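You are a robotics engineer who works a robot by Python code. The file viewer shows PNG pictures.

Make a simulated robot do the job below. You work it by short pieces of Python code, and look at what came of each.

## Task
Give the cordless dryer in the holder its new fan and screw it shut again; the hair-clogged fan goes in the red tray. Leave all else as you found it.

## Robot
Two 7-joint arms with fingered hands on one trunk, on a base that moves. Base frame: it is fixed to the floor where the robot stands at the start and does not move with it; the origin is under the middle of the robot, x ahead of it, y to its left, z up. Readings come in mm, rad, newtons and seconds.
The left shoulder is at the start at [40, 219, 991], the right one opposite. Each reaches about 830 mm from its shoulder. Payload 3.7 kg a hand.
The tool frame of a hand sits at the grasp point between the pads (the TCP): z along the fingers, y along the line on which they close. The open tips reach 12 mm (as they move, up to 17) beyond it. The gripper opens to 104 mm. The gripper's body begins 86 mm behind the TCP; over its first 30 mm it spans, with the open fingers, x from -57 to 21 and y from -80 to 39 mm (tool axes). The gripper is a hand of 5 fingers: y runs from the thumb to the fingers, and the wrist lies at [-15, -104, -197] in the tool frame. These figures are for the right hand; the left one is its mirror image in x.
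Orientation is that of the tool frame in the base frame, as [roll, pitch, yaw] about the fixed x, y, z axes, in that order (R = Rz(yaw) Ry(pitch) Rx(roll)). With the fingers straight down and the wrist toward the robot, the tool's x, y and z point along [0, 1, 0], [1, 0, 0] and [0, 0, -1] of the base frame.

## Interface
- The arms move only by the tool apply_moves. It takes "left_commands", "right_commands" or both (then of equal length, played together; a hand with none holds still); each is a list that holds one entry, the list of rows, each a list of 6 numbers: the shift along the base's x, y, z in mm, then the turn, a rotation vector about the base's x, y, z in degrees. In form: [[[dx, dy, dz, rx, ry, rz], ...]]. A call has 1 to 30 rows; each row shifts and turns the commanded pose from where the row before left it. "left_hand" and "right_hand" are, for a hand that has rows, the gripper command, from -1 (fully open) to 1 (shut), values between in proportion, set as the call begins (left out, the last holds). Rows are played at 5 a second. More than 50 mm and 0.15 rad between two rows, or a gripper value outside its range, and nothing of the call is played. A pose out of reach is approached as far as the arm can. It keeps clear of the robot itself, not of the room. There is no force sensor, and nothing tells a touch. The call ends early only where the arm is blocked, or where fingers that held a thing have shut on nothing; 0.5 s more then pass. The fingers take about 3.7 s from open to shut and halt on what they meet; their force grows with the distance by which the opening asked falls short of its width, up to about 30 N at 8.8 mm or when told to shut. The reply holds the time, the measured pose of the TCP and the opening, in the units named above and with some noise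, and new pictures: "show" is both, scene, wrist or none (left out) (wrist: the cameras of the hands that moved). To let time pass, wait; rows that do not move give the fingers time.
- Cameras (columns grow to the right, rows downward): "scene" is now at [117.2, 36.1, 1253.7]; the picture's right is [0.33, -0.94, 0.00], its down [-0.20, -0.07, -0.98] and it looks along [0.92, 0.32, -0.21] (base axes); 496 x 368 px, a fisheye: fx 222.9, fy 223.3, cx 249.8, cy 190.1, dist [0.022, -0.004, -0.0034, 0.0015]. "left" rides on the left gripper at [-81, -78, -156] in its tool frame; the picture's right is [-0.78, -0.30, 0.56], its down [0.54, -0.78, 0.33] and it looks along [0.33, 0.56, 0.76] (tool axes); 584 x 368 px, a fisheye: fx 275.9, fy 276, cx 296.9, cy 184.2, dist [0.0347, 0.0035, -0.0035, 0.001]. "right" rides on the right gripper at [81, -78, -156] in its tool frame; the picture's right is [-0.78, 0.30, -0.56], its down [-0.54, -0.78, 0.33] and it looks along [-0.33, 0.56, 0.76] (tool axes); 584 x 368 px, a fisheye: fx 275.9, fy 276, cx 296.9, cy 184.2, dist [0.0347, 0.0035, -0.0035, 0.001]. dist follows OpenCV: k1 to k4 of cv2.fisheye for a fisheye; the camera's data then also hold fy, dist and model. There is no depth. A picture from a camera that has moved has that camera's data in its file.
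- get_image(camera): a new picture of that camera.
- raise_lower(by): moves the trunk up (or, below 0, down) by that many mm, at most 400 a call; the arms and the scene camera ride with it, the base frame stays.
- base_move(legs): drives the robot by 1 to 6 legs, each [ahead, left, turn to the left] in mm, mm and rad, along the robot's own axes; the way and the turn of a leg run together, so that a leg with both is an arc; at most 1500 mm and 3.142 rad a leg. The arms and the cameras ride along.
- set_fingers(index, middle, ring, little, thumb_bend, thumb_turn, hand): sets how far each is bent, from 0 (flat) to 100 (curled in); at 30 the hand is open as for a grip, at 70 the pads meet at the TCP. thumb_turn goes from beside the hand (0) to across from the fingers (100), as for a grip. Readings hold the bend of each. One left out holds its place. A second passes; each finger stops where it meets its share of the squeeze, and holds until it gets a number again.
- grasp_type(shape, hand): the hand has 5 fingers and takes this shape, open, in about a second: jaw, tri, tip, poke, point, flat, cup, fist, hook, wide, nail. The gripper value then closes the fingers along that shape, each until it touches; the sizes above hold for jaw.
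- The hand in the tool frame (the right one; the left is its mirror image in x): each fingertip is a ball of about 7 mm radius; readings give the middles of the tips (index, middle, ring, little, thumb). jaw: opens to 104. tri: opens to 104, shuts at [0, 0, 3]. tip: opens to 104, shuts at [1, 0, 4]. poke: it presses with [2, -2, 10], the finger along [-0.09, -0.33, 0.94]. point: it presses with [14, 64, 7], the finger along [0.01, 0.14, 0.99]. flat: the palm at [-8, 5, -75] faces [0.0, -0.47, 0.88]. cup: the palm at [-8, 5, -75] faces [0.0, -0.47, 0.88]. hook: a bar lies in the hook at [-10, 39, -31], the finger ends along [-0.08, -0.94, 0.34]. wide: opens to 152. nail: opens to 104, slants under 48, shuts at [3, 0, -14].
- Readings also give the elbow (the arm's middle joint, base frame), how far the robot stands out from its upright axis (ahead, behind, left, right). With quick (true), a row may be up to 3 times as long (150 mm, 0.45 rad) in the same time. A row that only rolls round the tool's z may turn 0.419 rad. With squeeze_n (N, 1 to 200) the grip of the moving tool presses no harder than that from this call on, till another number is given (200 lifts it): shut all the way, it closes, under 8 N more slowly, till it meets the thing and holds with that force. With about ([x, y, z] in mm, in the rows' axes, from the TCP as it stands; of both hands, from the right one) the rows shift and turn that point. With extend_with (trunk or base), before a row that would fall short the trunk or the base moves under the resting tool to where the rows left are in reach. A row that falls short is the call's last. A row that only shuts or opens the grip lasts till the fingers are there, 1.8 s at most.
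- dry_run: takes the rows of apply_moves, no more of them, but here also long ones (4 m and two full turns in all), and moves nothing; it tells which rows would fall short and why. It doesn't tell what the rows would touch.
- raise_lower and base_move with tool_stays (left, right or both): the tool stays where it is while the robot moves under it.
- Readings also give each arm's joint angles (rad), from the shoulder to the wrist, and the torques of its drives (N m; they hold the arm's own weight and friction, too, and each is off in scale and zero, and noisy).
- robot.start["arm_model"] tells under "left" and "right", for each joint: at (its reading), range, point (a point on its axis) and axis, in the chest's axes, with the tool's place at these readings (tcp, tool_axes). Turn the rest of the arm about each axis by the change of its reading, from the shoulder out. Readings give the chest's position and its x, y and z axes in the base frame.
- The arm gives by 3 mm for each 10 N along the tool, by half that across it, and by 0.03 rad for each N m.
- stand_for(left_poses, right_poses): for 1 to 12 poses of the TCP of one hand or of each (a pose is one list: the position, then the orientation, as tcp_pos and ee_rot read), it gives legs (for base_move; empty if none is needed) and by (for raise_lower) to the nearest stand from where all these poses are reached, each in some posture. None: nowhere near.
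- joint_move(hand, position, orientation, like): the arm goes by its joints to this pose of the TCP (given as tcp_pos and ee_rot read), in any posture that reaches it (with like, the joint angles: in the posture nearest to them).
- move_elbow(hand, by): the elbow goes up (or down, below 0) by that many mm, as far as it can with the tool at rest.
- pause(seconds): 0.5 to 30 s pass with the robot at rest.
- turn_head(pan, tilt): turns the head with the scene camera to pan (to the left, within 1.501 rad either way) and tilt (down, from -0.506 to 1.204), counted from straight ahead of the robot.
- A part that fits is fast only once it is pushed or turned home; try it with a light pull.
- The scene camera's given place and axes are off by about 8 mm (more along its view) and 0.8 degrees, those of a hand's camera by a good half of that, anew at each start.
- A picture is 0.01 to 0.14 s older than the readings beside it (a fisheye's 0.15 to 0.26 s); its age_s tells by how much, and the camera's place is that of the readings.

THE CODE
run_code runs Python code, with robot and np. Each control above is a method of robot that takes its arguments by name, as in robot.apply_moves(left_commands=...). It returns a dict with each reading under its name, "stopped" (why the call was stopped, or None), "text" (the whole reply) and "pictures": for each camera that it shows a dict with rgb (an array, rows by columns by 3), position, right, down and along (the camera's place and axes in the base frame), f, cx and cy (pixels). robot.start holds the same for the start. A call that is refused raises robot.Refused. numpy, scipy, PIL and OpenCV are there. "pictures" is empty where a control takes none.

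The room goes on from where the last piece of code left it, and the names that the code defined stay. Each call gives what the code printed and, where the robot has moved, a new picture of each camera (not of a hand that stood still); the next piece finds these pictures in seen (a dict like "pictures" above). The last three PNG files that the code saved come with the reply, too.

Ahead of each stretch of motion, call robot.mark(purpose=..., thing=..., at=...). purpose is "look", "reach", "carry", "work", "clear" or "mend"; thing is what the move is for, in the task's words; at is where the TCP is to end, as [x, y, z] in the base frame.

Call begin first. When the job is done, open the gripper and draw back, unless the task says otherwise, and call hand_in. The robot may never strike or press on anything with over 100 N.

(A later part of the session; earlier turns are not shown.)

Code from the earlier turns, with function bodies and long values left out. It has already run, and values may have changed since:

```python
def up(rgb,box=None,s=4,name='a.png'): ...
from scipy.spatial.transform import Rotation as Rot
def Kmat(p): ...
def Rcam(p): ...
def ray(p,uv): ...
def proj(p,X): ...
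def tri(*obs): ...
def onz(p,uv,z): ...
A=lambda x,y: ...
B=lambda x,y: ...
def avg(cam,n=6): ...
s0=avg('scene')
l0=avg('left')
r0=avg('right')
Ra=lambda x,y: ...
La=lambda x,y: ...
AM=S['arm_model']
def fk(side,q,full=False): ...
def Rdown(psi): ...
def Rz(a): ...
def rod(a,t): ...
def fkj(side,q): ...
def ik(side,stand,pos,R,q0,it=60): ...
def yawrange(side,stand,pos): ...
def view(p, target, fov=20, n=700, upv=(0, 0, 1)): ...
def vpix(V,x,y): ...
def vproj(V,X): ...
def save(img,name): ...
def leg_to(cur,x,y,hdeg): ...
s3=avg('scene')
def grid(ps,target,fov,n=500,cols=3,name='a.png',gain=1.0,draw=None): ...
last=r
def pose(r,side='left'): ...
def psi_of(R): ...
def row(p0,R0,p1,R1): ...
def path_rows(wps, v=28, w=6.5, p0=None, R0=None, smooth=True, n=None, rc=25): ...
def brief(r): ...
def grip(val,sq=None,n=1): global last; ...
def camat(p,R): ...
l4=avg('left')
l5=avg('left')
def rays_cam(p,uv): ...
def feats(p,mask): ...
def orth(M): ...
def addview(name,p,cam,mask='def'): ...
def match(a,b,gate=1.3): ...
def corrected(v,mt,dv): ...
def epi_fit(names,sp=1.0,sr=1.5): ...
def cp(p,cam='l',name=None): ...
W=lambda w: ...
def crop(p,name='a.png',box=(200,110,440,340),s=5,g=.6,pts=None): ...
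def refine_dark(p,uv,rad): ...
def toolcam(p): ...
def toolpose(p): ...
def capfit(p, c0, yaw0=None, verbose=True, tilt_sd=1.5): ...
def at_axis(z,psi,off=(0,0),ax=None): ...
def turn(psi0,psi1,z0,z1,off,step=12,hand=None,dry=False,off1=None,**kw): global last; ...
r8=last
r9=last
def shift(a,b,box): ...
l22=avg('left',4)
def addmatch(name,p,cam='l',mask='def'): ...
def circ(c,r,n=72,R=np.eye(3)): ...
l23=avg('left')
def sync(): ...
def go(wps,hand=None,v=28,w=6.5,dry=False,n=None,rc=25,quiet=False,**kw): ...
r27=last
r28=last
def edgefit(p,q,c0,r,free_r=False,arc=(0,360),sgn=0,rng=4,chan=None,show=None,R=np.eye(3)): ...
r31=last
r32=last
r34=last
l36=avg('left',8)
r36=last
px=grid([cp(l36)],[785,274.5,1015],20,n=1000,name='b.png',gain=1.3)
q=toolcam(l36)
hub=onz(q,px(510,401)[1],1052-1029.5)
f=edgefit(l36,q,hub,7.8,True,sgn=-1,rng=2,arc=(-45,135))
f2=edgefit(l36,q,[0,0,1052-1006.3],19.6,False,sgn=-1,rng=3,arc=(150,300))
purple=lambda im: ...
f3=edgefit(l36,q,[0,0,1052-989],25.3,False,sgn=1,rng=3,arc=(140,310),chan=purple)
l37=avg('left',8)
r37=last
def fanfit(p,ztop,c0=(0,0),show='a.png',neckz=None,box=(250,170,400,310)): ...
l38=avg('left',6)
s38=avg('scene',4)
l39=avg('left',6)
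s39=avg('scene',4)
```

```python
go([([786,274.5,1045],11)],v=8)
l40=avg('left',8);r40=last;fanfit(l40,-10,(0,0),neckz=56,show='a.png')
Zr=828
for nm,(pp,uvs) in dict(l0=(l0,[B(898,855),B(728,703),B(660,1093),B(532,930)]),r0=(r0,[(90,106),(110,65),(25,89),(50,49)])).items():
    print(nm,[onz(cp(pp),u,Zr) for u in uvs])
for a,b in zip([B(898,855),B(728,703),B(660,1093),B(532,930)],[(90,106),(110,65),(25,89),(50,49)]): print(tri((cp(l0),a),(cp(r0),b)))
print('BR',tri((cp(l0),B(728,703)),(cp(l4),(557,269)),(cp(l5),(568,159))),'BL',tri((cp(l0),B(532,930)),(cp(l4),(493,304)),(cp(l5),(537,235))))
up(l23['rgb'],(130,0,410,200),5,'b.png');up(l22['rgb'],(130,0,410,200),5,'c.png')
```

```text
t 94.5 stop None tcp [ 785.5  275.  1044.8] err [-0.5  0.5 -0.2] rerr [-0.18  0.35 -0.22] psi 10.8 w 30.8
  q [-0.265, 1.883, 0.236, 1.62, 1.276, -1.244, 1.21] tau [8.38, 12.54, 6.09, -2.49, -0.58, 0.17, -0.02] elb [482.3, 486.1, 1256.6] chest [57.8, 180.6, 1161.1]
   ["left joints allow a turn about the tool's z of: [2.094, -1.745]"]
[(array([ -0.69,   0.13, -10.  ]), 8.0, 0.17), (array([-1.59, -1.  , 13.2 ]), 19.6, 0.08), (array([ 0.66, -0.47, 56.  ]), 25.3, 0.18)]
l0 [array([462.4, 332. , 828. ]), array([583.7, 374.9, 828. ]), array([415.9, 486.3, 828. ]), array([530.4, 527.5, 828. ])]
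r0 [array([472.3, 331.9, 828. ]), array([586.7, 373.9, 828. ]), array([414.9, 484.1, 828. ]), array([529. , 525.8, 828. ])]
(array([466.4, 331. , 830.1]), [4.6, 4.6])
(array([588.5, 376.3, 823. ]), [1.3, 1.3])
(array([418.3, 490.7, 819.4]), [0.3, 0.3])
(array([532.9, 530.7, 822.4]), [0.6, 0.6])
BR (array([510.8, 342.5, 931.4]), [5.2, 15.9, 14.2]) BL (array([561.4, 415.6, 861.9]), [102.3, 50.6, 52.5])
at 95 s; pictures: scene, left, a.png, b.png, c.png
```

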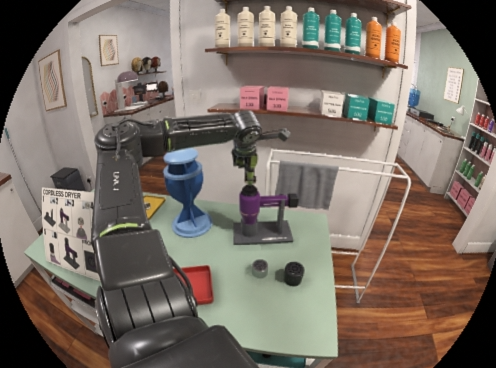

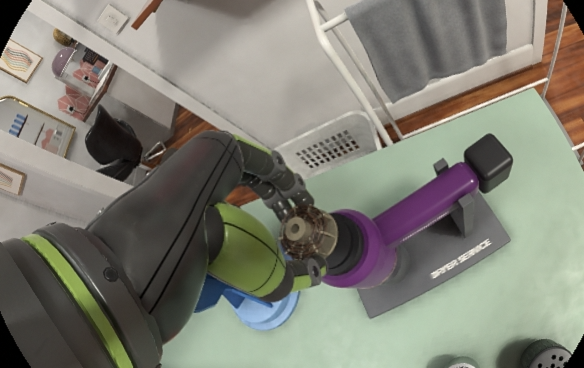

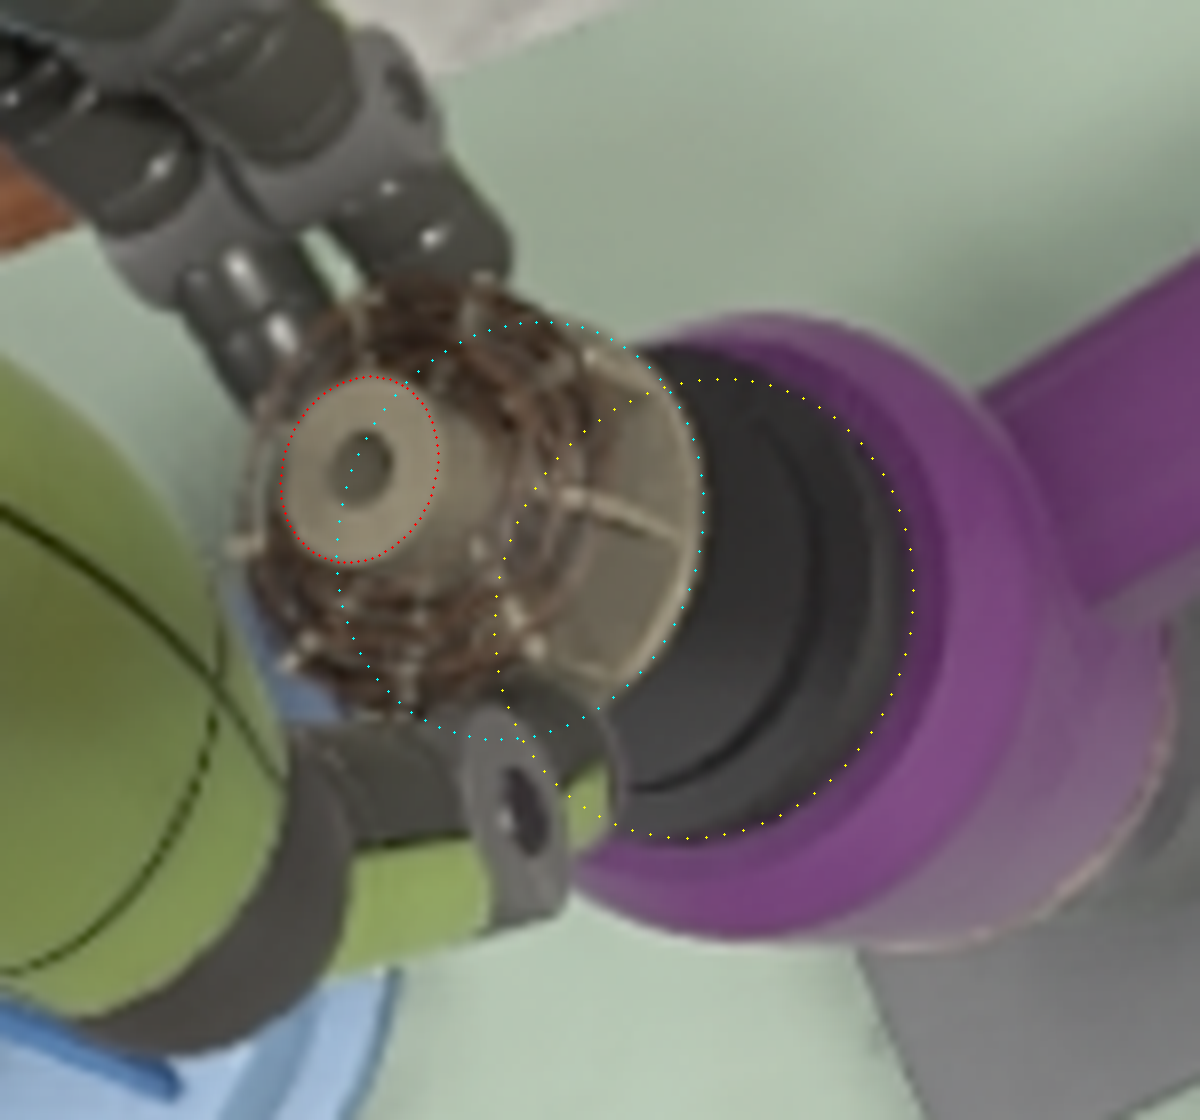

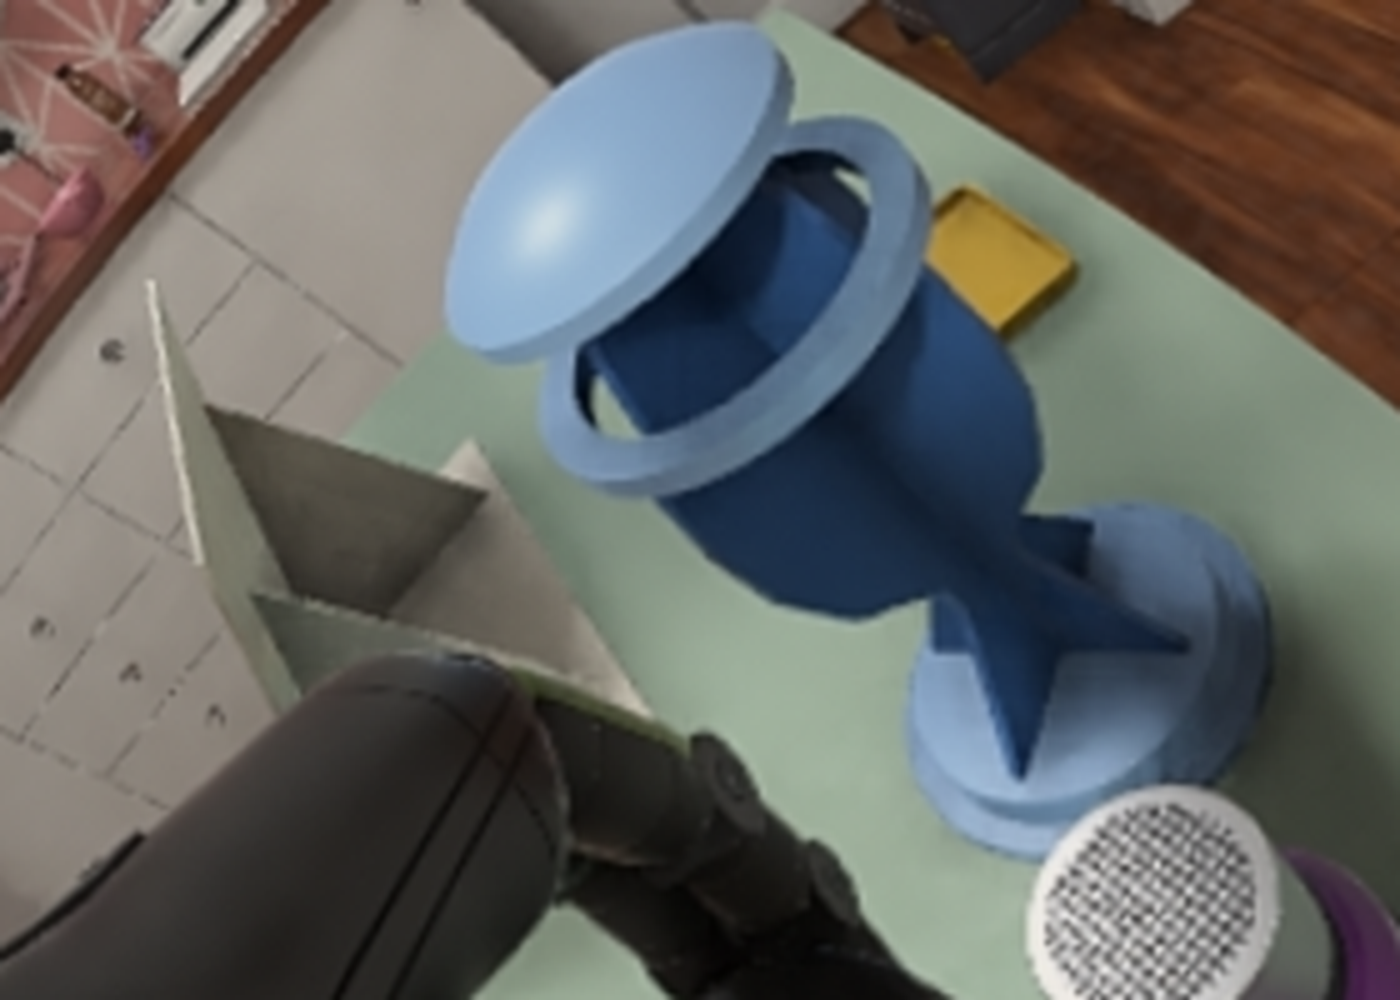

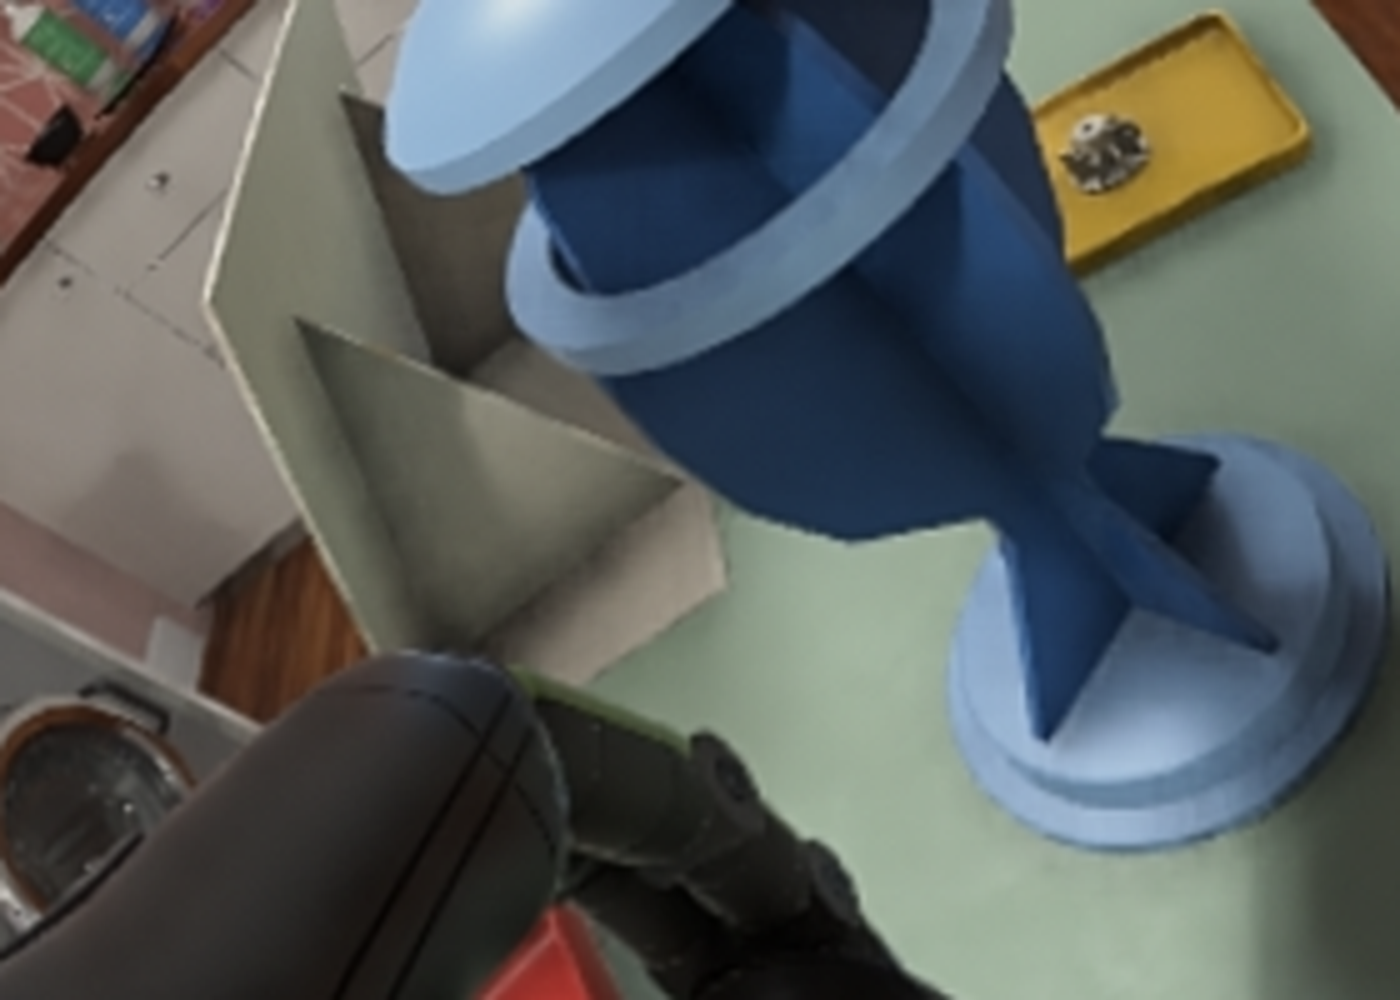

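```python
D=lambda x,y:(130+x/5-.5,y/5-.5)
print('sign TR',tri((cp(l22),D(207,302)),(cp(l23),D(199,562)),(s0,A(478,198))))
print('sign TL',tri((cp(l23),D(151,282)),(s0,A(197,157)),(s3,(41.5,187))))
print('sign foot',onz(cp(l22),D(725,586),802),onz(cp(l23),D(470,438),802),onz(s0,A(392,628),812))
print('hub',onz(cp(l22),D(1090,125),826),tri((cp(l22),D(1090,125)),(s0,A(648,348))))
print('fan disc',onz(cp(l22),D(1109,157),806))
print('ytray',[onz(cp(l22),D(*u),812) for u in [(1218,10),(1312,130),(1068,262),(1032,105)]],[onz(cp(l23),D(*u),812) for u in [(965,187),(1075,260)]])
print('wig base',[onz(cp(l22),D(*u),806) for u in [(1120,852),(950,680),(1385,590),(1240,433)]])
print('wig top',tri((cp(l23),D(610,180)),(cp(l0),B(115,352))),tri((cp(l23),D(610,180)),(cp(l0),B(115,352)),(s0,A(808,92))))
```

```text
sign TR (array([ 597.6,  650.2, 1069.6]), [6.7, 2.0, 8.7])
sign TL (array([ 581.8, 1073.5, 1071.1]), [8.4, 7.2, 2.9])
sign foot [631.7 654.2 802. ] [ 622.4 1077.4  802. ] [453.6 659.2 812. ]
hub [874.7 773.7 826. ] (array([874.1, 766.4, 841.2]), [8.8, 8.8])
fan disc [874.3 772.7 806. ]
ytray [array([958.5, 828. , 812. ]), array([955.5, 707.7, 812. ]), array([835.1, 710.4, 812. ]), array([855.5, 838.3, 812. ])] [array([963.8, 828.5, 812. ]), array([959.3, 708.7, 812. ])]
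wig base [array([769.8, 437.1, 806. ]), array([727. , 536.6, 806. ]), array([884.8, 483.9, 806. ]), array([864.9, 576.6, 806. ])]
wig top (array([ 811.1,  520.1, 1098.2]), [0.2, 0.2]) (array([ 809.2,  514.8, 1108. ]), [7.0, 9.1, 14.3])
at 95 s; pictures: none, as the robot has not moved
```

```python
def stand_of(r): 
    c=r['chest position'];a=r['chest axes'][0];return (c[0],c[1],np.degrees(np.arctan2(a[1],a[0])),c[2])
def emul(q,stand,rows,wt=np.ones(7),sub=3):
    q=np.array(q,float);Rb=Rz(stand[2]);o=np.array([stand[0],stand[1],stand[3]]);rg=np.array(AM['left']['range'])
    T,Rt,pts,J=fkj('left',q);out=[]
    for rw in rows:
        for k in range(sub):
            T=T+Rb.T@np.array(rw[:3])/sub;Rt=Rot.from_rotvec(Rb.T@np.radians(rw[3:])/sub).as_matrix()@Rt
            for it in range(3):
                T1,R1,pts,J=fkj('left',q);e=np.r_[(T-T1)/300,Rot.from_matrix(Rt@R1.T).as_rotvec()];w=wt.copy()
                for rep in range(2):
                    dq=(w[:,None]*J.T)@np.linalg.solve((J*w)@J.T+1e-4*np.eye(6),e)
                    bad=(q+dq<rg[:,0])|(q+dq>rg[:,1])
                    if not bad.any():break
                    w[bad]=1e-4
                q=np.clip(q+dq,rg[:,0],rg[:,1])
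        T1,R1,pts,J=fkj('left',q);out.append((q.copy(),pts@Rb.T+o,Rb@T1+o,Rb@R1,np.linalg.norm(T-T1)))
    return out
tests=[(r32,[([610,215,870],0),([610,215,818],0)],r34),(r27,[([600,108,900],22),([675,185,1075],8),([786.5,275.4,1075],0),([786.5,275.4,1060],0)],r28),(r36,[([786,274.5,1019.5],11)],r37),(r31,[([787.0,274.4,1076],0),([728,268,1076],0)],r32),(r8,[([785,275,1021],15),([785,275,1021],100)],r9)]
for a,wps,b in tests:
    p0,R0=pose(a);rows,_,_=path_rows(wps,p0=p0,R0=R0);o=emul(a['left_joint angles'],stand_of(a),rows)[-1]
    print(o[0].round(2),b['left_joint angles'],o[1][3].round(),b['left_elbow'])
```

```text
[-0.2   1.02 -0.05  2.21  0.35 -1.52  1.32] [-0.216, 0.991, -0.005, 2.199, 0.358, -1.524, 1.274] [420. 508. 995.] [412.6, 504.4, 987.0]
[-0.16  1.81  0.23  1.6   1.3  -1.22  0.95] [-0.159, 1.824, 0.225, 1.602, 1.319, -1.22, 0.944] [ 480.  500. 1238.] [477.4, 501.1, 1241.7]
[-0.3   1.86  0.22  1.65  1.23 -1.21  1.26] [-0.291, 1.852, 0.213, 1.646, 1.225, -1.21, 1.251] [ 487.  488. 1247.] [482.3, 492.7, 1245.1]
[ 0.18  1.67  0.11  1.85  1.19 -1.5   1.03] [0.138, 1.641, 0.18, 1.843, 1.175, -1.524, 1.009] [ 471.  520. 1198.] [473.0, 519.1, 1190.2]
[-1.03  2.34  0.55  0.88  1.79 -1.84  2.33] [-1.005, 2.339, 0.508, 0.906, 1.813, -1.826, 2.334] [ 541.  320. 1266.] [538.2, 317.9, 1267.7]
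at 95 s; pictures: none, as the robot has not moved
```

```python
from scipy.spatial import cKDTree
def cyl(c,r,z0,z1): return np.concatenate([circ([c[0],c[1],z],r,36) for z in np.arange(z0,z1+1,10)]+[circ([c[0],c[1],z1],rr,18) for rr in (r*.3,r*.65)])
OB={'sign':np.array([[445+153*t-16*(y-650)/425,y,800+272*t] for t in np.linspace(0,1,32) for y in np.arange(648,1080,8)]+[[x,y,800+t*(632-x)/70*215] for y in(735,990) for x in np.arange(562,633,8) for t in np.linspace(0,1,12)]),
 'wig':np.r_[cyl((808,512),84,800,830),cyl((808,512),78,920,1050),cyl((808,512),58,1050,1110)],
 'dryer':np.r_[cyl((785,274.5),36,810,990),cyl((785,274.5),20,990,1025),np.concatenate([cyl((785+.21*d,274.5-d),22,940,970) for d in range(40,180,20)])],
 'table':np.array([[x,y,800] for x in range(345,980,15) for y in range(0,1300,15)])}
KD={k:cKDTree(v) for k,v in OB.items()}
def spheres(pts,T,R):
    s=[(pts[1]+(pts[3]-pts[1])*t,58) for t in np.linspace(0,1,9)]+[(pts[3]+(pts[5]-pts[3])*t,48) for t in np.linspace(0,1,11)]
    s+=[(pts[6],45),(T+R@[10,-50,-125],45),(T+R@[15,0,-90],42),(T+R@[10,35,-55],35),(T+R@[0,-40,-60],25),(T+R@[-86,-86,-168],30)]
    return np.array([a for a,b in s]),np.array([b for a,b in s])
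def clear(out):
    res={}
    for k in KD:
        m=[]
        for q,pts,T,R,e in out:
            c,r_=spheres(pts,T,R);m.append((KD[k].query(c)[0]-r_).min())
        res[k]=int(min(m))
    return res
def sim(wps,q=None,stand=None,verbose=True,**kw):
    q=last['left_joint angles'] if q is None else q;stand=stand_of(last) if stand is None else stand
    T,Rt,_,_=fkj('left',q);Rb=Rz(stand[2]);rows,_,_=path_rows(wps,p0=Rb@T+[stand[0],stand[1],stand[3]],R0=Rb@Rt,**kw)
    out=emul(q,stand,rows,sub=2)
    if verbose: print(' q',out[-1][0].round(2),'elb',out[-1][1][3].round(),'err',round(max(o[4] for o in out),1),clear(out))
    return out
for tgt,ps in [((515,410),11),((515,410),-20),((510,420),-50),((510,420),30)]:
    wps=[([786,274.5,1060],11),([700,310,1055],ps*.3+8),([*tgt,880],ps),([*tgt,818],ps)]
    print(tgt,ps);o=sim(wps);go(wps,dry=True)
```

```text
(515, 410) 11
 q [ 0.95  2.08 -1.99  2.45  0.07 -0.96  2.14] elb [ 359.  592. 1236.] err 12.7 {'sign': 177, 'wig': 89, 'dryer': 54, 'table': 38}
18 left hand would fall short: row 14, 15 (row 14: joint 4 at its end (1 is at the shoulder); short by 26.0 mm and 0.0 rad; another posture of the arm reaches the last pose; with extend_with the robot looks for a place from which the rows are in reach)
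left fingertips at the last pose, as now bent (base frame): [[538.0, 406.0, 814.0], [533.0, 423.0, 814.0], [505.0, 434.0, 883.0], [502.0, 446.0, 888.0], [489.0, 406.0, 815.0]]
(515, 410) -20
 q [ 1.31  2.33 -2.16  2.33  0.32 -0.44  1.18] elb [ 266.  620. 1205.] err 0.0 {'sign': 168, 'wig': 95, 'dryer': 54, 'table': 38}
18 every row is in reach
left fingertips at the last pose, as now bent (base frame): [[532.0, 394.0, 814.0], [537.0, 412.0, 814.0], [518.0, 435.0, 883.0], [522.0, 447.0, 888.0], [490.0, 419.0, 815.0]]
(510, 420) -50
 q [-0.53  0.19  1.27  2.14  1.17 -1.64 -0.83] elb [190. 470. 894.] err 0.6 {'sign': 119, 'wig': 100, 'dryer': 54, 'table': 38}
18 every row is in reach
left fingertips at the last pose, as now bent (base frame): [[517.0, 397.0, 814.0], [529.0, 411.0, 814.0], [525.0, 440.0, 883.0], [534.0, 448.0, 888.0], [493.0, 440.0, 815.0]]
(510, 420) 30
 q [ 0.66  1.97 -1.73  2.48  0.24 -1.18  2.49] elb [ 405.  566. 1243.] err 20.3 {'sign': 156, 'wig': 86, 'dryer': 54, 'table': 38}
18 left hand would fall short: row 13, 14, 15 (row 13: joint 4 at its end (1 is at the shoulder); short by 10.0 mm and 0.0 rad; another posture of the arm reaches the last pose; with extend_with the robot looks for a place from which the rows are in reach)
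left fingertips at the last pose, as now bent (base frame): [[533.0, 425.0, 814.0], [522.0, 439.0, 814.0], [492.0, 440.0, 883.0], [486.0, 451.0, 888.0], [487.0, 408.0, 815.0]]
at 95 s; pictures: scene
```

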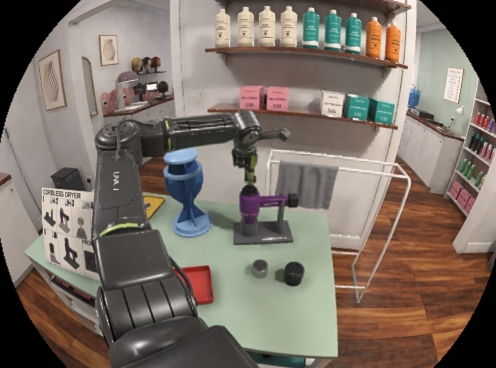

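```python
def travel(out): return np.abs(np.diff([o[0] for o in out],axis=0)).sum(0).round(1)
st=stand_of(last);print(st)
cands={}
for zt in(1161,1231):
  for tgt,ps in [((525,410),0),((520,415),-25),((515,420),-50)]:
    s_=(st[0],st[1],st[2],zt)
    q0=emul(last['left_joint angles'],st,[[0,0,(st[3]-zt)/4,0,0,0]]*4)[-1][0]
    wps=[([786,274.5,1058],11),([700,295,1055],5),([590,370,910],ps*.7),([*tgt,865],ps),([*tgt,818],ps)]
    print(zt,tgt,ps);o=sim(wps,q0,s_);print('   travel',travel(o));cands[zt,ps]=o[-1][0]
```

```text
(57.8, 180.6, np.float64(-44.90276499871332), 1161.1)
1161 (525, 410) 0
 q [ 1.04  2.15 -2.03  2.39  0.05 -0.76  1.92] elb [ 335.  601. 1234.] err 3.9 {'sign': 158, 'wig': 98, 'dryer': 52, 'table': 38}
   travel [1.3 0.9 2.3 0.9 1.5 1.  0.8]
1161 (520, 415) -25
 q [ 1.23  2.31 -2.12  2.28  0.35 -0.32  1.13] elb [ 277.  617. 1219.] err 4.3 {'sign': 156, 'wig': 101, 'dryer': 52, 'table': 38}
   travel [1.5 0.9 2.3 0.8 1.1 1.4 0.2]
1161 (515, 420) -50
 q [ 0.59  2.14 -1.83  2.12  1.21  0.28  0.14] elb [ 371.  566. 1289.] err 4.4 {'sign': 118, 'wig': 103, 'dryer': 50, 'table': 38}
   travel [1.5 0.8 2.1 0.7 0.6 1.9 1.2]
1231 (525, 410) 0
 q [ 0.83  1.85 -2.08  2.23 -0.27 -0.85  2.37] elb [ 418.  567. 1272.] err 0.0 {'sign': 181, 'wig': 98, 'dryer': 52, 'table': 38}
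   travel [1.3 0.7 2.3 0.8 1.5 0.8 1.2]
1231 (520, 415) -25
 q [ 1.22  2.05 -2.35  2.12 -0.48 -0.39  2.  ] elb [ 351.  602. 1266.] err 0.1 {'sign': 156, 'wig': 101, 'dryer': 52, 'table': 38}
   travel [1.6 0.8 2.5 0.7 1.9 1.2 0.9]
1231 (515, 420) -50
 q [ 1.31  2.12 -2.34  1.98  0.04  0.07  1.09] elb [ 329.  610. 1258.] err 5.6 {'sign': 118, 'wig': 103, 'dryer': 52, 'table': 38}
   travel [1.7 0.7 2.5 0.7 1.3 1.6 0.5]
at 95 s; pictures: none, as the robot has not moved
```

```python
def elbow_sim(q,stand,by):
    q=np.array(q,float);T,Rt,pts,J=fkj('left',q);z0=pts[3][2];rg=np.array(AM['left']['range'])
    for k in range(300):
        T1,R1,pts,J=fkj('left',q)
        if (pts[3][2]-z0-by)*np.sign(by)>=0:break
        n=np.linalg.svd(J)[2][-1];dz=fkj('left',q+n*.01)[2][3][2]-pts[3][2]
        if abs(dz)<.03:break
        qn=q+n*.02*np.sign(dz*by)+np.linalg.pinv(J)@np.r_[(T-T1)/300,Rot.from_matrix(Rt@R1.T).as_rotvec()]
        if ((qn<rg[:,0])|(qn>rg[:,1])).any():break
        q=qn
    return q
FAN=np.array([874.5,773.])
for by in(0,60,100):
  q0=elbow_sim(last['left_joint angles'],st,by) if by else last['left_joint angles']
  for tgt,ps in [((525,410),0),((520,415),-20)]:
    wps=[([786,274.5,1058],11),([700,295,1055],5),([590,370,910],ps*.7),([*tgt,865],ps),([*tgt,818],ps)]
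    print('by',by,tgt,ps,np.round(q0,2));o=sim(wps,q0,st);print('   travel',travel(o))
    o=sim([([*tgt,880],ps),([640,350,1090],0)],o[-1][0],st);print('   travel',travel(o));q1=o[-1][0]
    for s_ in[(78,610,-45,1231),(78,650,-60,1231)]:
        o=sim([([800,750,1150],0),([*FAN,950],0),([*FAN,816],0)],q1,s_);print('      ',s_,'travel',travel(o))
```

```text
by 0 (525, 410) 0 [-0.26  1.88  0.24  1.62  1.28 -1.24  1.21]
 q [ 1.04  2.15 -2.03  2.39  0.05 -0.76  1.92] elb [ 335.  601. 1234.] err 3.8 {'sign': 158, 'wig': 98, 'dryer': 52, 'table': 38}
   travel [1.3 0.9 2.3 0.9 1.5 1.  0.8]
 q [ 0.44  2.56 -0.73  2.15  1.74 -0.65  0.99] elb [ 304.  505. 1401.] err 0.0 {'sign': 181, 'wig': 105, 'dryer': 132, 'table': 49}
   travel [0.6 0.4 1.2 0.4 1.6 0.4 0.9]
 q [-1.02  1.97 -0.07  1.33  2.86  0.06 -0.26] elb [ 548.  861. 1279.] err 72.8 {'sign': 46, 'wig': 39, 'dryer': 322, 'table': 79}
       (78, 610, -45, 1231) travel [1.7 1.4 1.5 1.4 2.5 0.8 3.7]
 q [ 0.12  1.55 -0.96  1.15  1.06 -0.35  1.28] elb [ 568.  870. 1210.] err 0.0 {'sign': 34, 'wig': 68, 'dryer': 346, 'table': 36}
       (78, 650, -60, 1231) travel [0.3 1.  0.3 1.  0.8 0.4 0.5]
by 0 (520, 415) -20 [-0.26  1.88  0.24  1.62  1.28 -1.24  1.21]
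 q [ 1.24  2.3  -2.13  2.3   0.25 -0.4   1.29] elb [ 278.  617. 1217.] err 4.9 {'sign': 162, 'wig': 100, 'dryer': 52, 'table': 38}
   travel [1.5 0.8 2.4 0.8 1.2 1.3 0.2]
 q [ 0.42  2.57 -0.74  2.15  1.75 -0.64  0.98] elb [ 304.  502. 1404.] err 0.0 {'sign': 164, 'wig': 107, 'dryer': 131, 'table': 50}
   travel [0.9 0.3 1.3 0.4 1.5 0.5 0.5]
 q [-1.08  2.37 -0.74  1.09  2.81  0.31  0.47] elb [ 565.  758. 1321.] err 261.7 {'sign': -15, 'wig': 68, 'dryer': 351, 'table': 103}
       (78, 610, -45, 1231) travel [2.2 3.2 4.3 1.3 4.8 1.6 8.6]
 q [ 0.1   1.55 -0.94  1.15  1.06 -0.35  1.28] elb [ 568.  870. 1210.] err 0.0 {'sign': 34, 'wig': 68, 'dryer': 346, 'table': 36}
       (78, 650, -60, 1231) travel [0.3 1.  0.3 1.  0.8 0.4 0.5]
by 60 (525, 410) 0 [-0.21  2.12 -0.05  1.62  1.48 -1.    1.26]
 q [ 0.91  2.11 -1.96  2.39 -0.01 -0.76  2.04] elb [ 352.  591. 1247.] err 0.0 {'sign': 181, 'wig': 98, 'dryer': 52, 'table': 38}
   travel [1.1 0.3 1.9 0.9 1.5 0.4 0.8]
 q [ 0.44  2.55 -0.73  2.15  1.74 -0.66  0.99] elb [ 305.  506. 1401.] err 0.0 {'sign': 181, 'wig': 105, 'dryer': 132, 'table': 49}
   travel [0.5 0.4 1.2 0.4 1.7 0.5 1. ]
 q [-1.15  1.86  0.14  1.07  2.86 -0.08 -1.05] elb [ 541.  884. 1252.] err 148.7 {'sign': -37, 'wig': 68, 'dryer': 351, 'table': 25}
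       (78, 610, -45, 1231) travel [1.6 1.8 2.1 2.3 5.3 2.5 4.9]
 q [ 0.12  1.55 -0.97  1.15  1.06 -0.35  1.28] elb [ 568.  870. 1210.] err 0.0 {'sign': 34, 'wig': 68, 'dryer': 346, 'table': 36}
       (78, 650, -60, 1231) travel [0.3 1.  0.3 1.  0.8 0.4 0.5]
by 60 (520, 415) -20 [-0.21  2.12 -0.05  1.62  1.48 -1.    1.26]
 q [ 1.17  2.28 -2.1   2.3   0.14 -0.39  1.44] elb [ 290.  613. 1228.] err 0.0 {'sign': 162, 'wig': 100, 'dryer': 52, 'table': 38}
   travel [1.3 0.3 2.  0.8 1.3 0.7 0.2]
 q [ 0.42  2.57 -0.74  2.15  1.75 -0.64  0.98] elb [ 304.  502. 1404.] err 0.0 {'sign': 164, 'wig': 107, 'dryer': 131, 'table': 50}
   travel [0.8 0.3 1.3 0.4 1.6 0.5 0.7]
 q [-1.15  2.16 -0.15  1.21  2.86  0.08  0.04] elb [ 566.  804. 1285.] err 207.3 {'sign': 67, 'wig': 68, 'dryer': 351, 'table': 91}
       (78, 610, -45, 1231) travel [2.2 1.2 2.1 1.1 4.9 0.9 5.3]
 q [ 0.1   1.55 -0.94  1.15  1.06 -0.35  1.28] elb [ 568.  870. 1210.] err 0.0 {'sign': 34, 'wig': 68, 'dryer': 346, 'table': 36}
       (78, 650, -60, 1231) travel [0.3 1.  0.3 1.  0.8 0.4 0.5]
by 100 (525, 410) 0 [-0.25  2.29 -0.2   1.62  1.64 -0.81  1.27]
 q [ 0.81  2.09 -1.9   2.39 -0.06 -0.76  2.13] elb [ 365.  583. 1256.] err 0.0 {'sign': 181, 'wig': 98, 'dryer': 52, 'table': 38}
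   travel [1.  0.3 1.7 0.9 1.7 0.3 0.9]
 q [ 0.44  2.55 -0.73  2.15  1.74 -0.66  0.99] elb [ 305.  506. 1401.] err 0.0 {'sign': 181, 'wig': 105, 'dryer': 132, 'table': 49}
   travel [0.6 0.5 1.1 0.4 1.8 0.6 1.1]
 q [-1.15  2.11 -0.09  1.17  2.86  0.03 -0.03] elb [ 564.  818. 1280.] err 134.2 {'sign': 39, 'wig': 68, 'dryer': 351, 'table': 93}
       (78, 610, -45, 1231) travel [2.  1.4 1.4 1.6 2.9 1.  7.8]
 q [ 0.12  1.55 -0.97  1.15  1.06 -0.35  1.28] elb [ 568.  870. 1210.] err 0.0 {'sign': 34, 'wig': 68, 'dryer': 346, 'table': 36}
       (78, 650, -60, 1231) travel [0.3 1.  0.3 1.  0.8 0.4 0.5]
by 100 (520, 415) -20 [-0.25  2.29 -0.2   1.62  1.64 -0.81  1.27]
 q [ 1.11  2.26 -2.08  2.3   0.05 -0.39  1.55] elb [ 299.  610. 1236.] err 0.0 {'sign': 162, 'wig': 100, 'dryer': 52, 'table': 38}
   travel [1.3 0.3 1.9 0.8 1.6 0.5 0.3]
 q [ 0.42  2.57 -0.74  2.15  1.75 -0.64  0.98] elb [ 304.  502. 1404.] err 0.0 {'sign': 164, 'wig': 107, 'dryer': 131, 'table': 50}
   travel [0.8 0.3 1.3 0.4 1.7 0.5 0.8]
 q [-0.46  1.44  0.18  1.74  0.28  0.2   1.33] elb [ 484.  958. 1190.] err 352.1 {'sign': -10, 'wig': -17, 'dryer': 244, 'table': 103}
       (78, 610, -45, 1231) travel [2.5 2.1 3.2 1.6 7.4 1.4 9.2]
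 q [ 0.1   1.55 -0.94  1.15  1.06 -0.35  1.28] elb [ 568.  870. 1210.] err 0.0 {'sign': 34, 'wig': 68, 'dryer': 346, 'table': 36}
       (78, 650, -60, 1231) travel [0.3 1.  0.3 1.  0.8 0.4 0.5]
at 95 s; pictures: none, as the robot has not moved
```

```python
wps=[([786,274.5,1058],11),([700,295,1055],5),([590,370,910],-5),([517,410,865],-8),([517,410,817],-8)]
o=sim(wps);go(wps,dry=True)
robot.mark(purpose="carry",thing="the hair-clogged fan to the red tray",at=[517,410,817])
go(wps[:2],v=22,rc=8)
l41=avg('left',8);r41=last
crop(l41,'a.png',box=(240,90,480,320),g=.7)
px=grid([cp(l41)],[785,274.5,1010],18,n=1000,name='b.png',gain=1.5)
```

```text
q [ 1.17  2.23 -2.12  2.38  0.07 -0.63  1.69] elb [ 303.  612. 1223.] err 7.4 {'sign': 169, 'wig': 99, 'dryer': 52, 'table': 37}
17 every row is in reach
left fingertips at the last pose, as now bent (base frame): [[538.0, 398.0, 813.0], [538.0, 416.0, 813.0], [515.0, 436.0, 882.0], [517.0, 448.0, 887.0], [491.0, 414.0, 814.0]]
t 96.2 stop None tcp [ 697.1  295.9 1055.9] err [-2.9  0.9  0.9] rerr [-0.03  0.38  0.05] psi 5.1 w 29.8
  q [0.091, 1.288, 0.476, 1.995, 0.888, -1.881, 0.923] tau [6.17, 12.51, 4.72, 0.55, -0.47, 0.49, 0.07] elb [470.2, 507.5, 1082.1] chest [57.1, 181.0, 1160.2]
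   ["left joints allow a turn about the tool's z of: [2.094, -0.349]"]
at 96 s; pictures: scene, left, a.png, b.png
```

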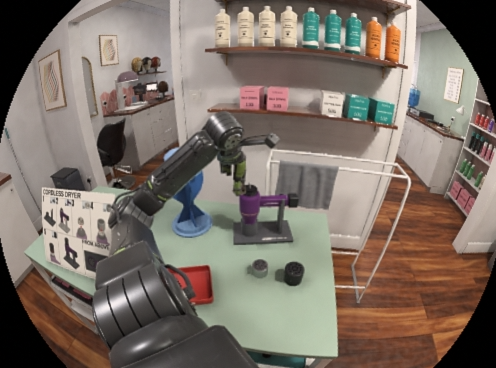

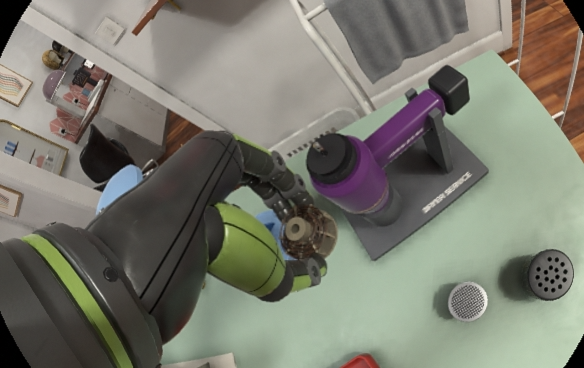

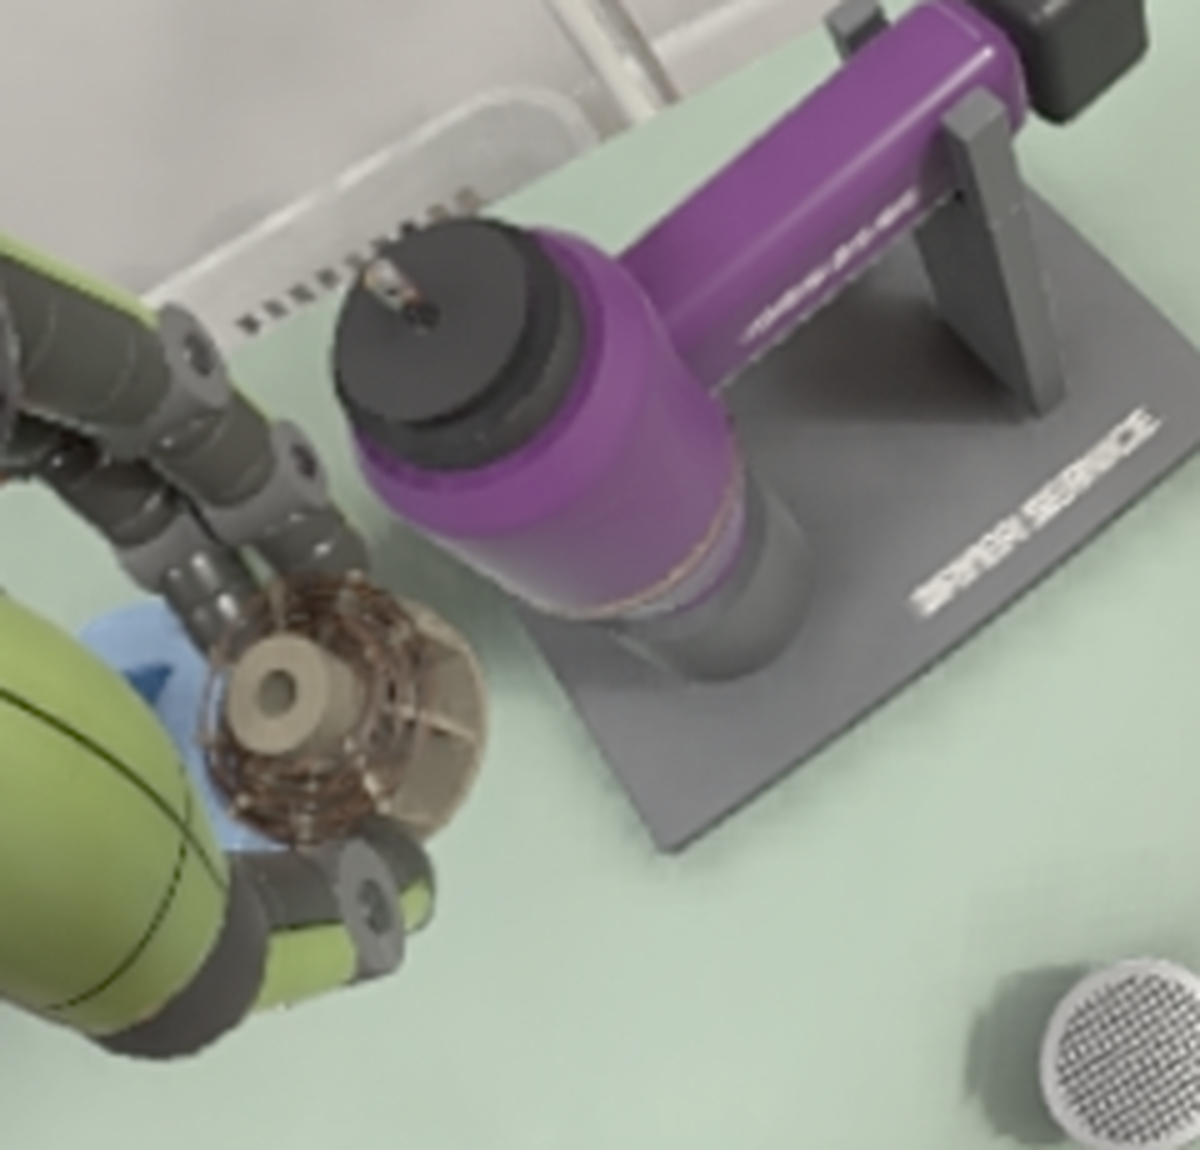

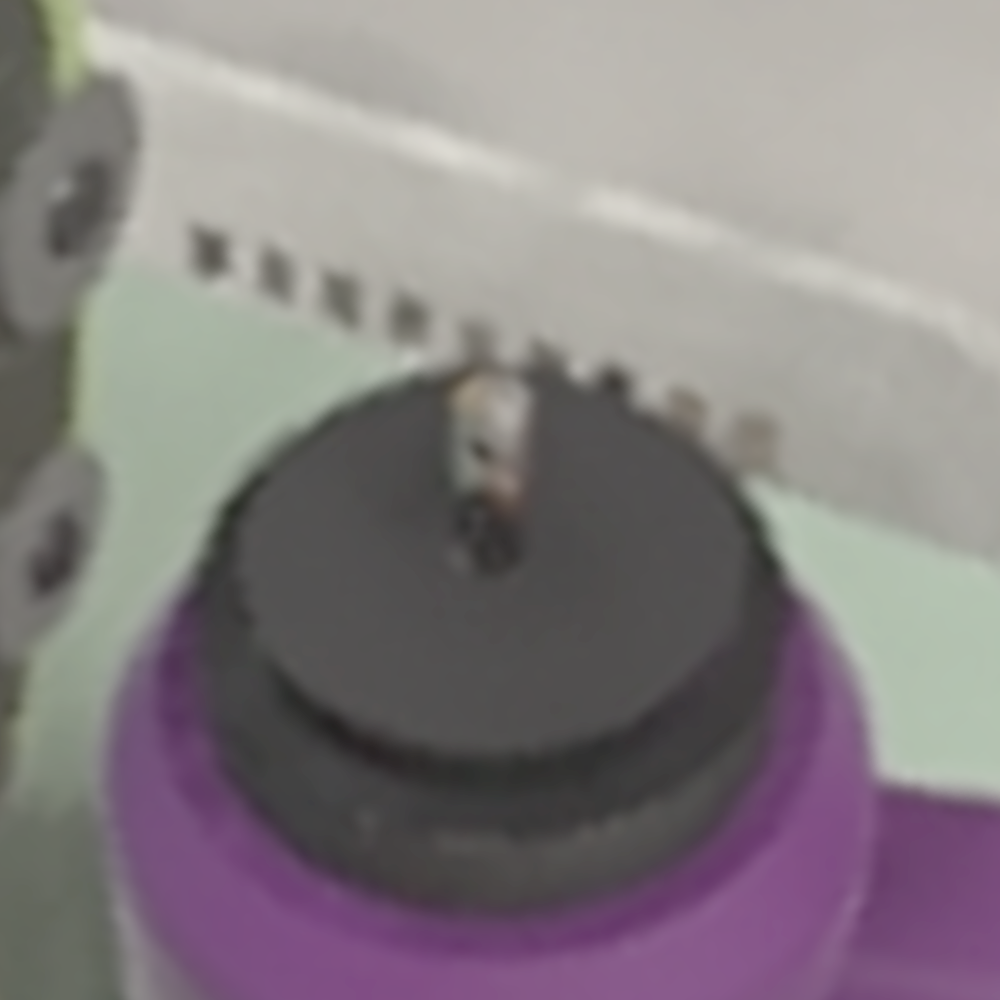

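```python
o=sim(wps[:2],r40['left_joint angles'],st,v=22,rc=8)
for a in o:print(a[0].round(2),a[1][3].round())
o=sim(wps[2:]);go(wps[2:],dry=True)
for a in o:print(a[0].round(2),a[1][3].round())
q=toolcam(l41);f=edgefit(l41,q,onz(q,px(490,556)[1],1055-1006),21.3,True,rng=2);print(f)
for z in (1020,1023,1026): print(z,onz(q,px(490,405)[1],1055-z))
```

```text
q [ 0.54  1.9  -0.46  1.99  1.27 -1.3   1.22] elb [ 431.  544. 1252.] err 0.0 {'sign': 166, 'wig': 114, 'dryer': 52, 'table': 275}
[-0.25  1.89  0.24  1.62  1.28 -1.26  1.2 ] [ 483.  488. 1257.]
[-0.11  1.82  0.18  1.7   1.23 -1.33  1.19] [ 477.  503. 1240.]
[ 0.1   1.7   0.09  1.79  1.15 -1.46  1.15] [ 473.  518. 1206.]
[ 0.4   1.77 -0.26  1.87  1.2  -1.4   1.18] [ 457.  531. 1222.]
[ 0.51  1.86 -0.41  1.96  1.25 -1.32  1.21] [ 439.  540. 1244.]
[ 0.54  1.9  -0.46  1.99  1.27 -1.3   1.22] [ 431.  544. 1252.]
 q [-0.68  0.11  1.05  2.38  0.67 -1.34  0.05] elb [144. 478. 911.] err 0.0 {'sign': 121, 'wig': 100, 'dryer': 57, 'table': 37}
14 every row is in reach
left fingertips at the last pose, as now bent (base frame): [[537.0, 398.0, 813.0], [538.0, 416.0, 813.0], [515.0, 436.0, 882.0], [517.0, 448.0, 887.0], [492.0, 415.0, 814.0]]
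[ 0.05  1.23  0.54  2.03  0.85 -1.9   0.89] [ 468.  506. 1067.]
[-0.04  1.12  0.65  2.1   0.8  -1.92  0.81] [ 453.  506. 1034.]
[-0.12  1.02  0.74  2.17  0.76 -1.92  0.74] [ 433.  507. 1007.]
[-0.2   0.93  0.82  2.22  0.73 -1.91  0.68] [410. 509. 984.]
[-0.27  0.84  0.88  2.27  0.71 -1.87  0.61] [384. 511. 965.]
[-0.34  0.75  0.94  2.31  0.69 -1.83  0.54] [355. 512. 948.]
[-0.41  0.65  0.98  2.34  0.68 -1.77  0.47] [324. 513. 935.]
[-0.47  0.56  1.02  2.37  0.69 -1.71  0.4 ] [292. 513. 925.]
[-0.53  0.47  1.06  2.41  0.7  -1.65  0.33] [258. 511. 919.]
[-0.59  0.37  1.11  2.44  0.72 -1.6   0.26] [224. 509. 916.]
[-0.65  0.28  1.14  2.45  0.74 -1.53  0.19] [189. 503. 916.]
[-0.68  0.2   1.13  2.44  0.74 -1.45  0.12] [163. 495. 916.]
[-0.68  0.14  1.08  2.4   0.69 -1.37  0.07] [148. 484. 913.]
[-0.68  0.11  1.05  2.38  0.67 -1.34  0.05] [144. 478. 911.]
(array([-27.79,  84.32,  49.  ]), 21.7, 0.19)
1020 [-26.5  87.8  35. ]
1023 [-27.3  85.2  32. ]
1026 [-28.1  82.6  29. ]
at 96 s; pictures: scene
```

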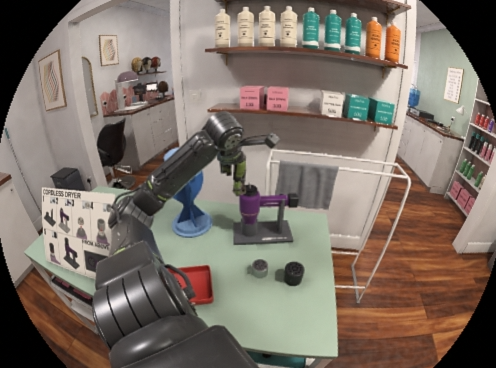

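```python
go([([590,370,910],-5),([517,410,865],-8),([517,410,832],-8)],v=28,rc=22)
l42=avg('left',4);r42=last
q=cp(l42);crop(l42,'a.png',box=(0,0,584,368),s=2,g=.8,pts=[proj(q,np.array([[466,331,823],[588.5,376.3,823],[418,490,823],[533,530.7,823]]))])
```

```text
t 99.9 stop None tcp [516.  410.3 830.6] err [-1.   0.3 -1.4] rerr [-0.05  0.45 -0.18] psi -8.2 w 30.1
  q [-0.752, 0.19, 1.054, 2.409, 0.707, -1.335, 0.148] tau [-3.78, 4.58, 3.23, 4.61, -0.16, 0.59, 0.06] elb [145.8, 506.6, 931.7] chest [55.4, 182.0, 1161.2]
   ["left joints allow a turn about the tool's z of: [4.014, -4.712]"]
at 100 s; pictures: scene, left, a.png
```

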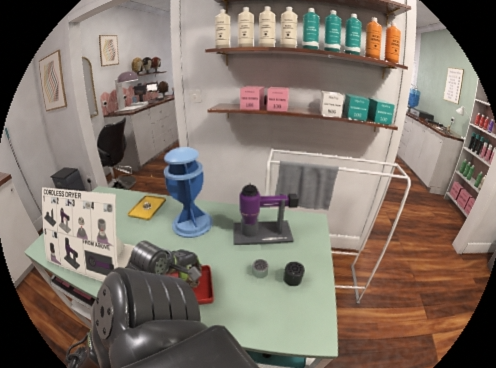

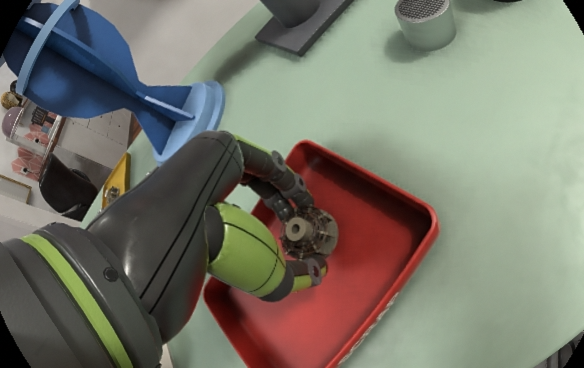

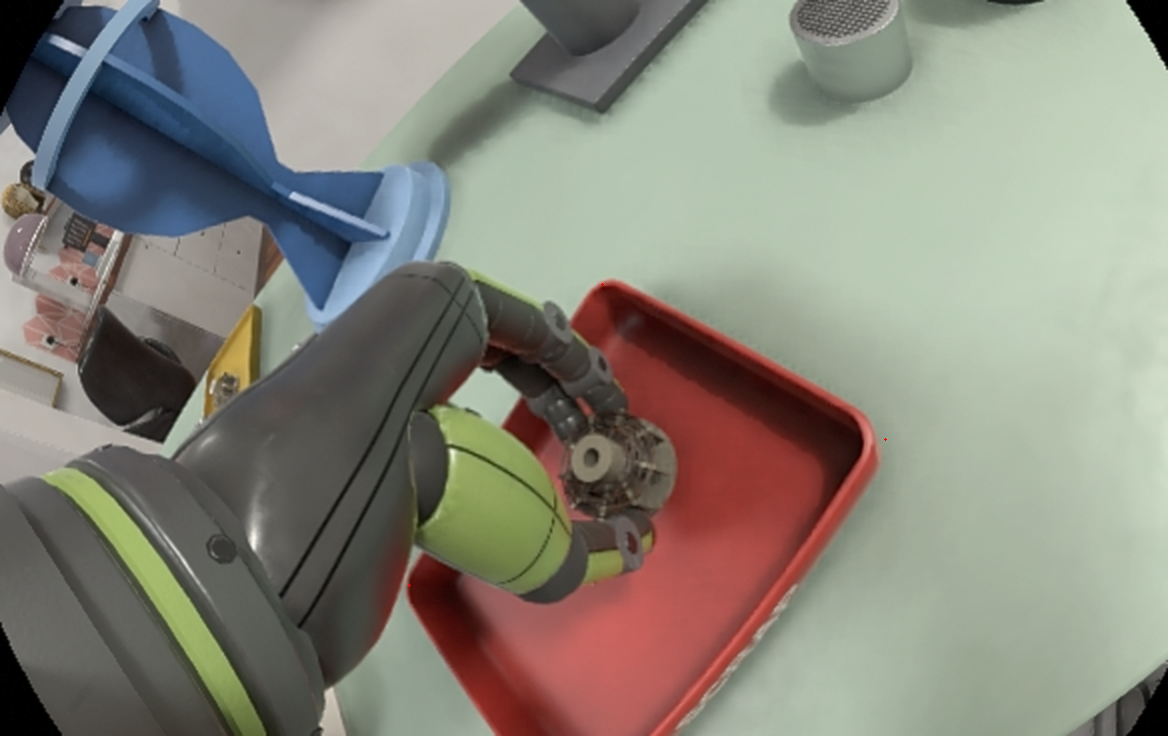

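```python
go([([517,410,817.5],-8)],v=6)
robot.mark(purpose="clear",thing="the hair-clogged fan",at=[517,410,880])
grip(W(54))
l43=avg('left',6);r43=last;fanfit(l43,-10,(0,0),show='a.png');s43=avg('scene',8)
px=grid([s43],[520,860,935],40,n=1000,name='b.png')
st=stand_of(last)
for up_wps in ([([517,410,880],-8),([600,430,1085],0)],[([517,410,880],-8),([640,400,1085],10)],[([517,410,880],-8),([640,480,1090],25)]):
    print(up_wps);o=sim(up_wps);go(up_wps,dry=True)
```

```text
t 101.0 stop None tcp [515.8 409.4 816.7] err [-1.2 -0.6 -0.8] rerr [-0.04  0.56 -0.18] psi -8.2 w 30.1
  q [-0.749, 0.166, 1.023, 2.379, 0.681, -1.293, 0.124] tau [-3.64, 4.2, 3.37, 4.63, -0.11, 0.73, 0.0] elb [142.7, 501.9, 929.2] chest [55.2, 181.9, 1161.2]
   ["left joints allow a turn about the tool's z of: [4.014, -4.712]"]
t 102.5 stop None tcp [515.7 409.6 817. ] err [-1.3 -0.4 -0.5] rerr [-0.05  0.45 -0.18] psi -8.2 w 54.5
  q [-0.749, 0.166, 1.023, 2.379, 0.681, -1.293, 0.124] tau [-3.82, 4.48, 3.26, 4.62, -0.1, 0.76, 0.01] elb [142.7, 501.9, 929.2] chest [55.1, 181.9, 1161.2]
   ["left joints allow a turn about the tool's z of: [4.014, -4.712]"]
   [49.0, 49.0, 95.0, 97.0, 48.0, 100.0] [[-8.9, 34.1, 4.1], [9.1, 34.5, 3.5], [24.7, -7.3, -56.5], [36.1, -8.3, -61.9], [-0.3, -34.4, 2.5]]
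[(array([ -1.23,   0.37, -10.  ]), 8.0, 0.13), (array([-1.74,  1.21, 13.2 ]), 19.6, 0.4)]
[([517, 410, 880], -8), ([600, 430, 1085], 0)]
 q [-0.68  1.03  1.6   2.19  1.14 -1.99  0.56] elb [ 371.  573. 1050.] err 0.0 {'sign': 143, 'wig': 97, 'dryer': 179, 'table': 50}
12 every row is in reach
left fingertips at the last pose, as now bent (base frame): [[633.0, 422.0, 1081.0], [634.0, 440.0, 1081.0], [593.0, 456.0, 1141.0], [592.0, 467.0, 1147.0], [565.0, 431.0, 1082.0]]
[([517, 410, 880], -8), ([640, 400, 1085], 10)]
 q [-0.56  1.17  1.35  2.12  0.99 -2.01  0.79] elb [ 411.  557. 1070.] err 0.0 {'sign': 127, 'wig': 77, 'dryer': 154, 'table': 51}
12 every row is in reach
left fingertips at the last pose, as now bent (base frame): [[674.0, 397.0, 1081.0], [671.0, 415.0, 1081.0], [628.0, 424.0, 1141.0], [625.0, 435.0, 1147.0], [605.0, 394.0, 1082.0]]
[([517, 410, 880], -8), ([640, 480, 1090], 25)]
 q [-0.83  1.11  1.62  2.03  0.92 -2.    0.82] elb [ 379.  580. 1079.] err 0.0 {'sign': 135, 'wig': 54, 'dryer': 186, 'table': 50}
13 every row is in reach
left fingertips at the last pose, as now bent (base frame): [[674.0, 486.0, 1086.0], [666.0, 503.0, 1086.0], [623.0, 500.0, 1146.0], [617.0, 510.0, 1152.0], [608.0, 466.0, 1087.0]]
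at 103 s; pictures: scene, left, a.png, b.png
```

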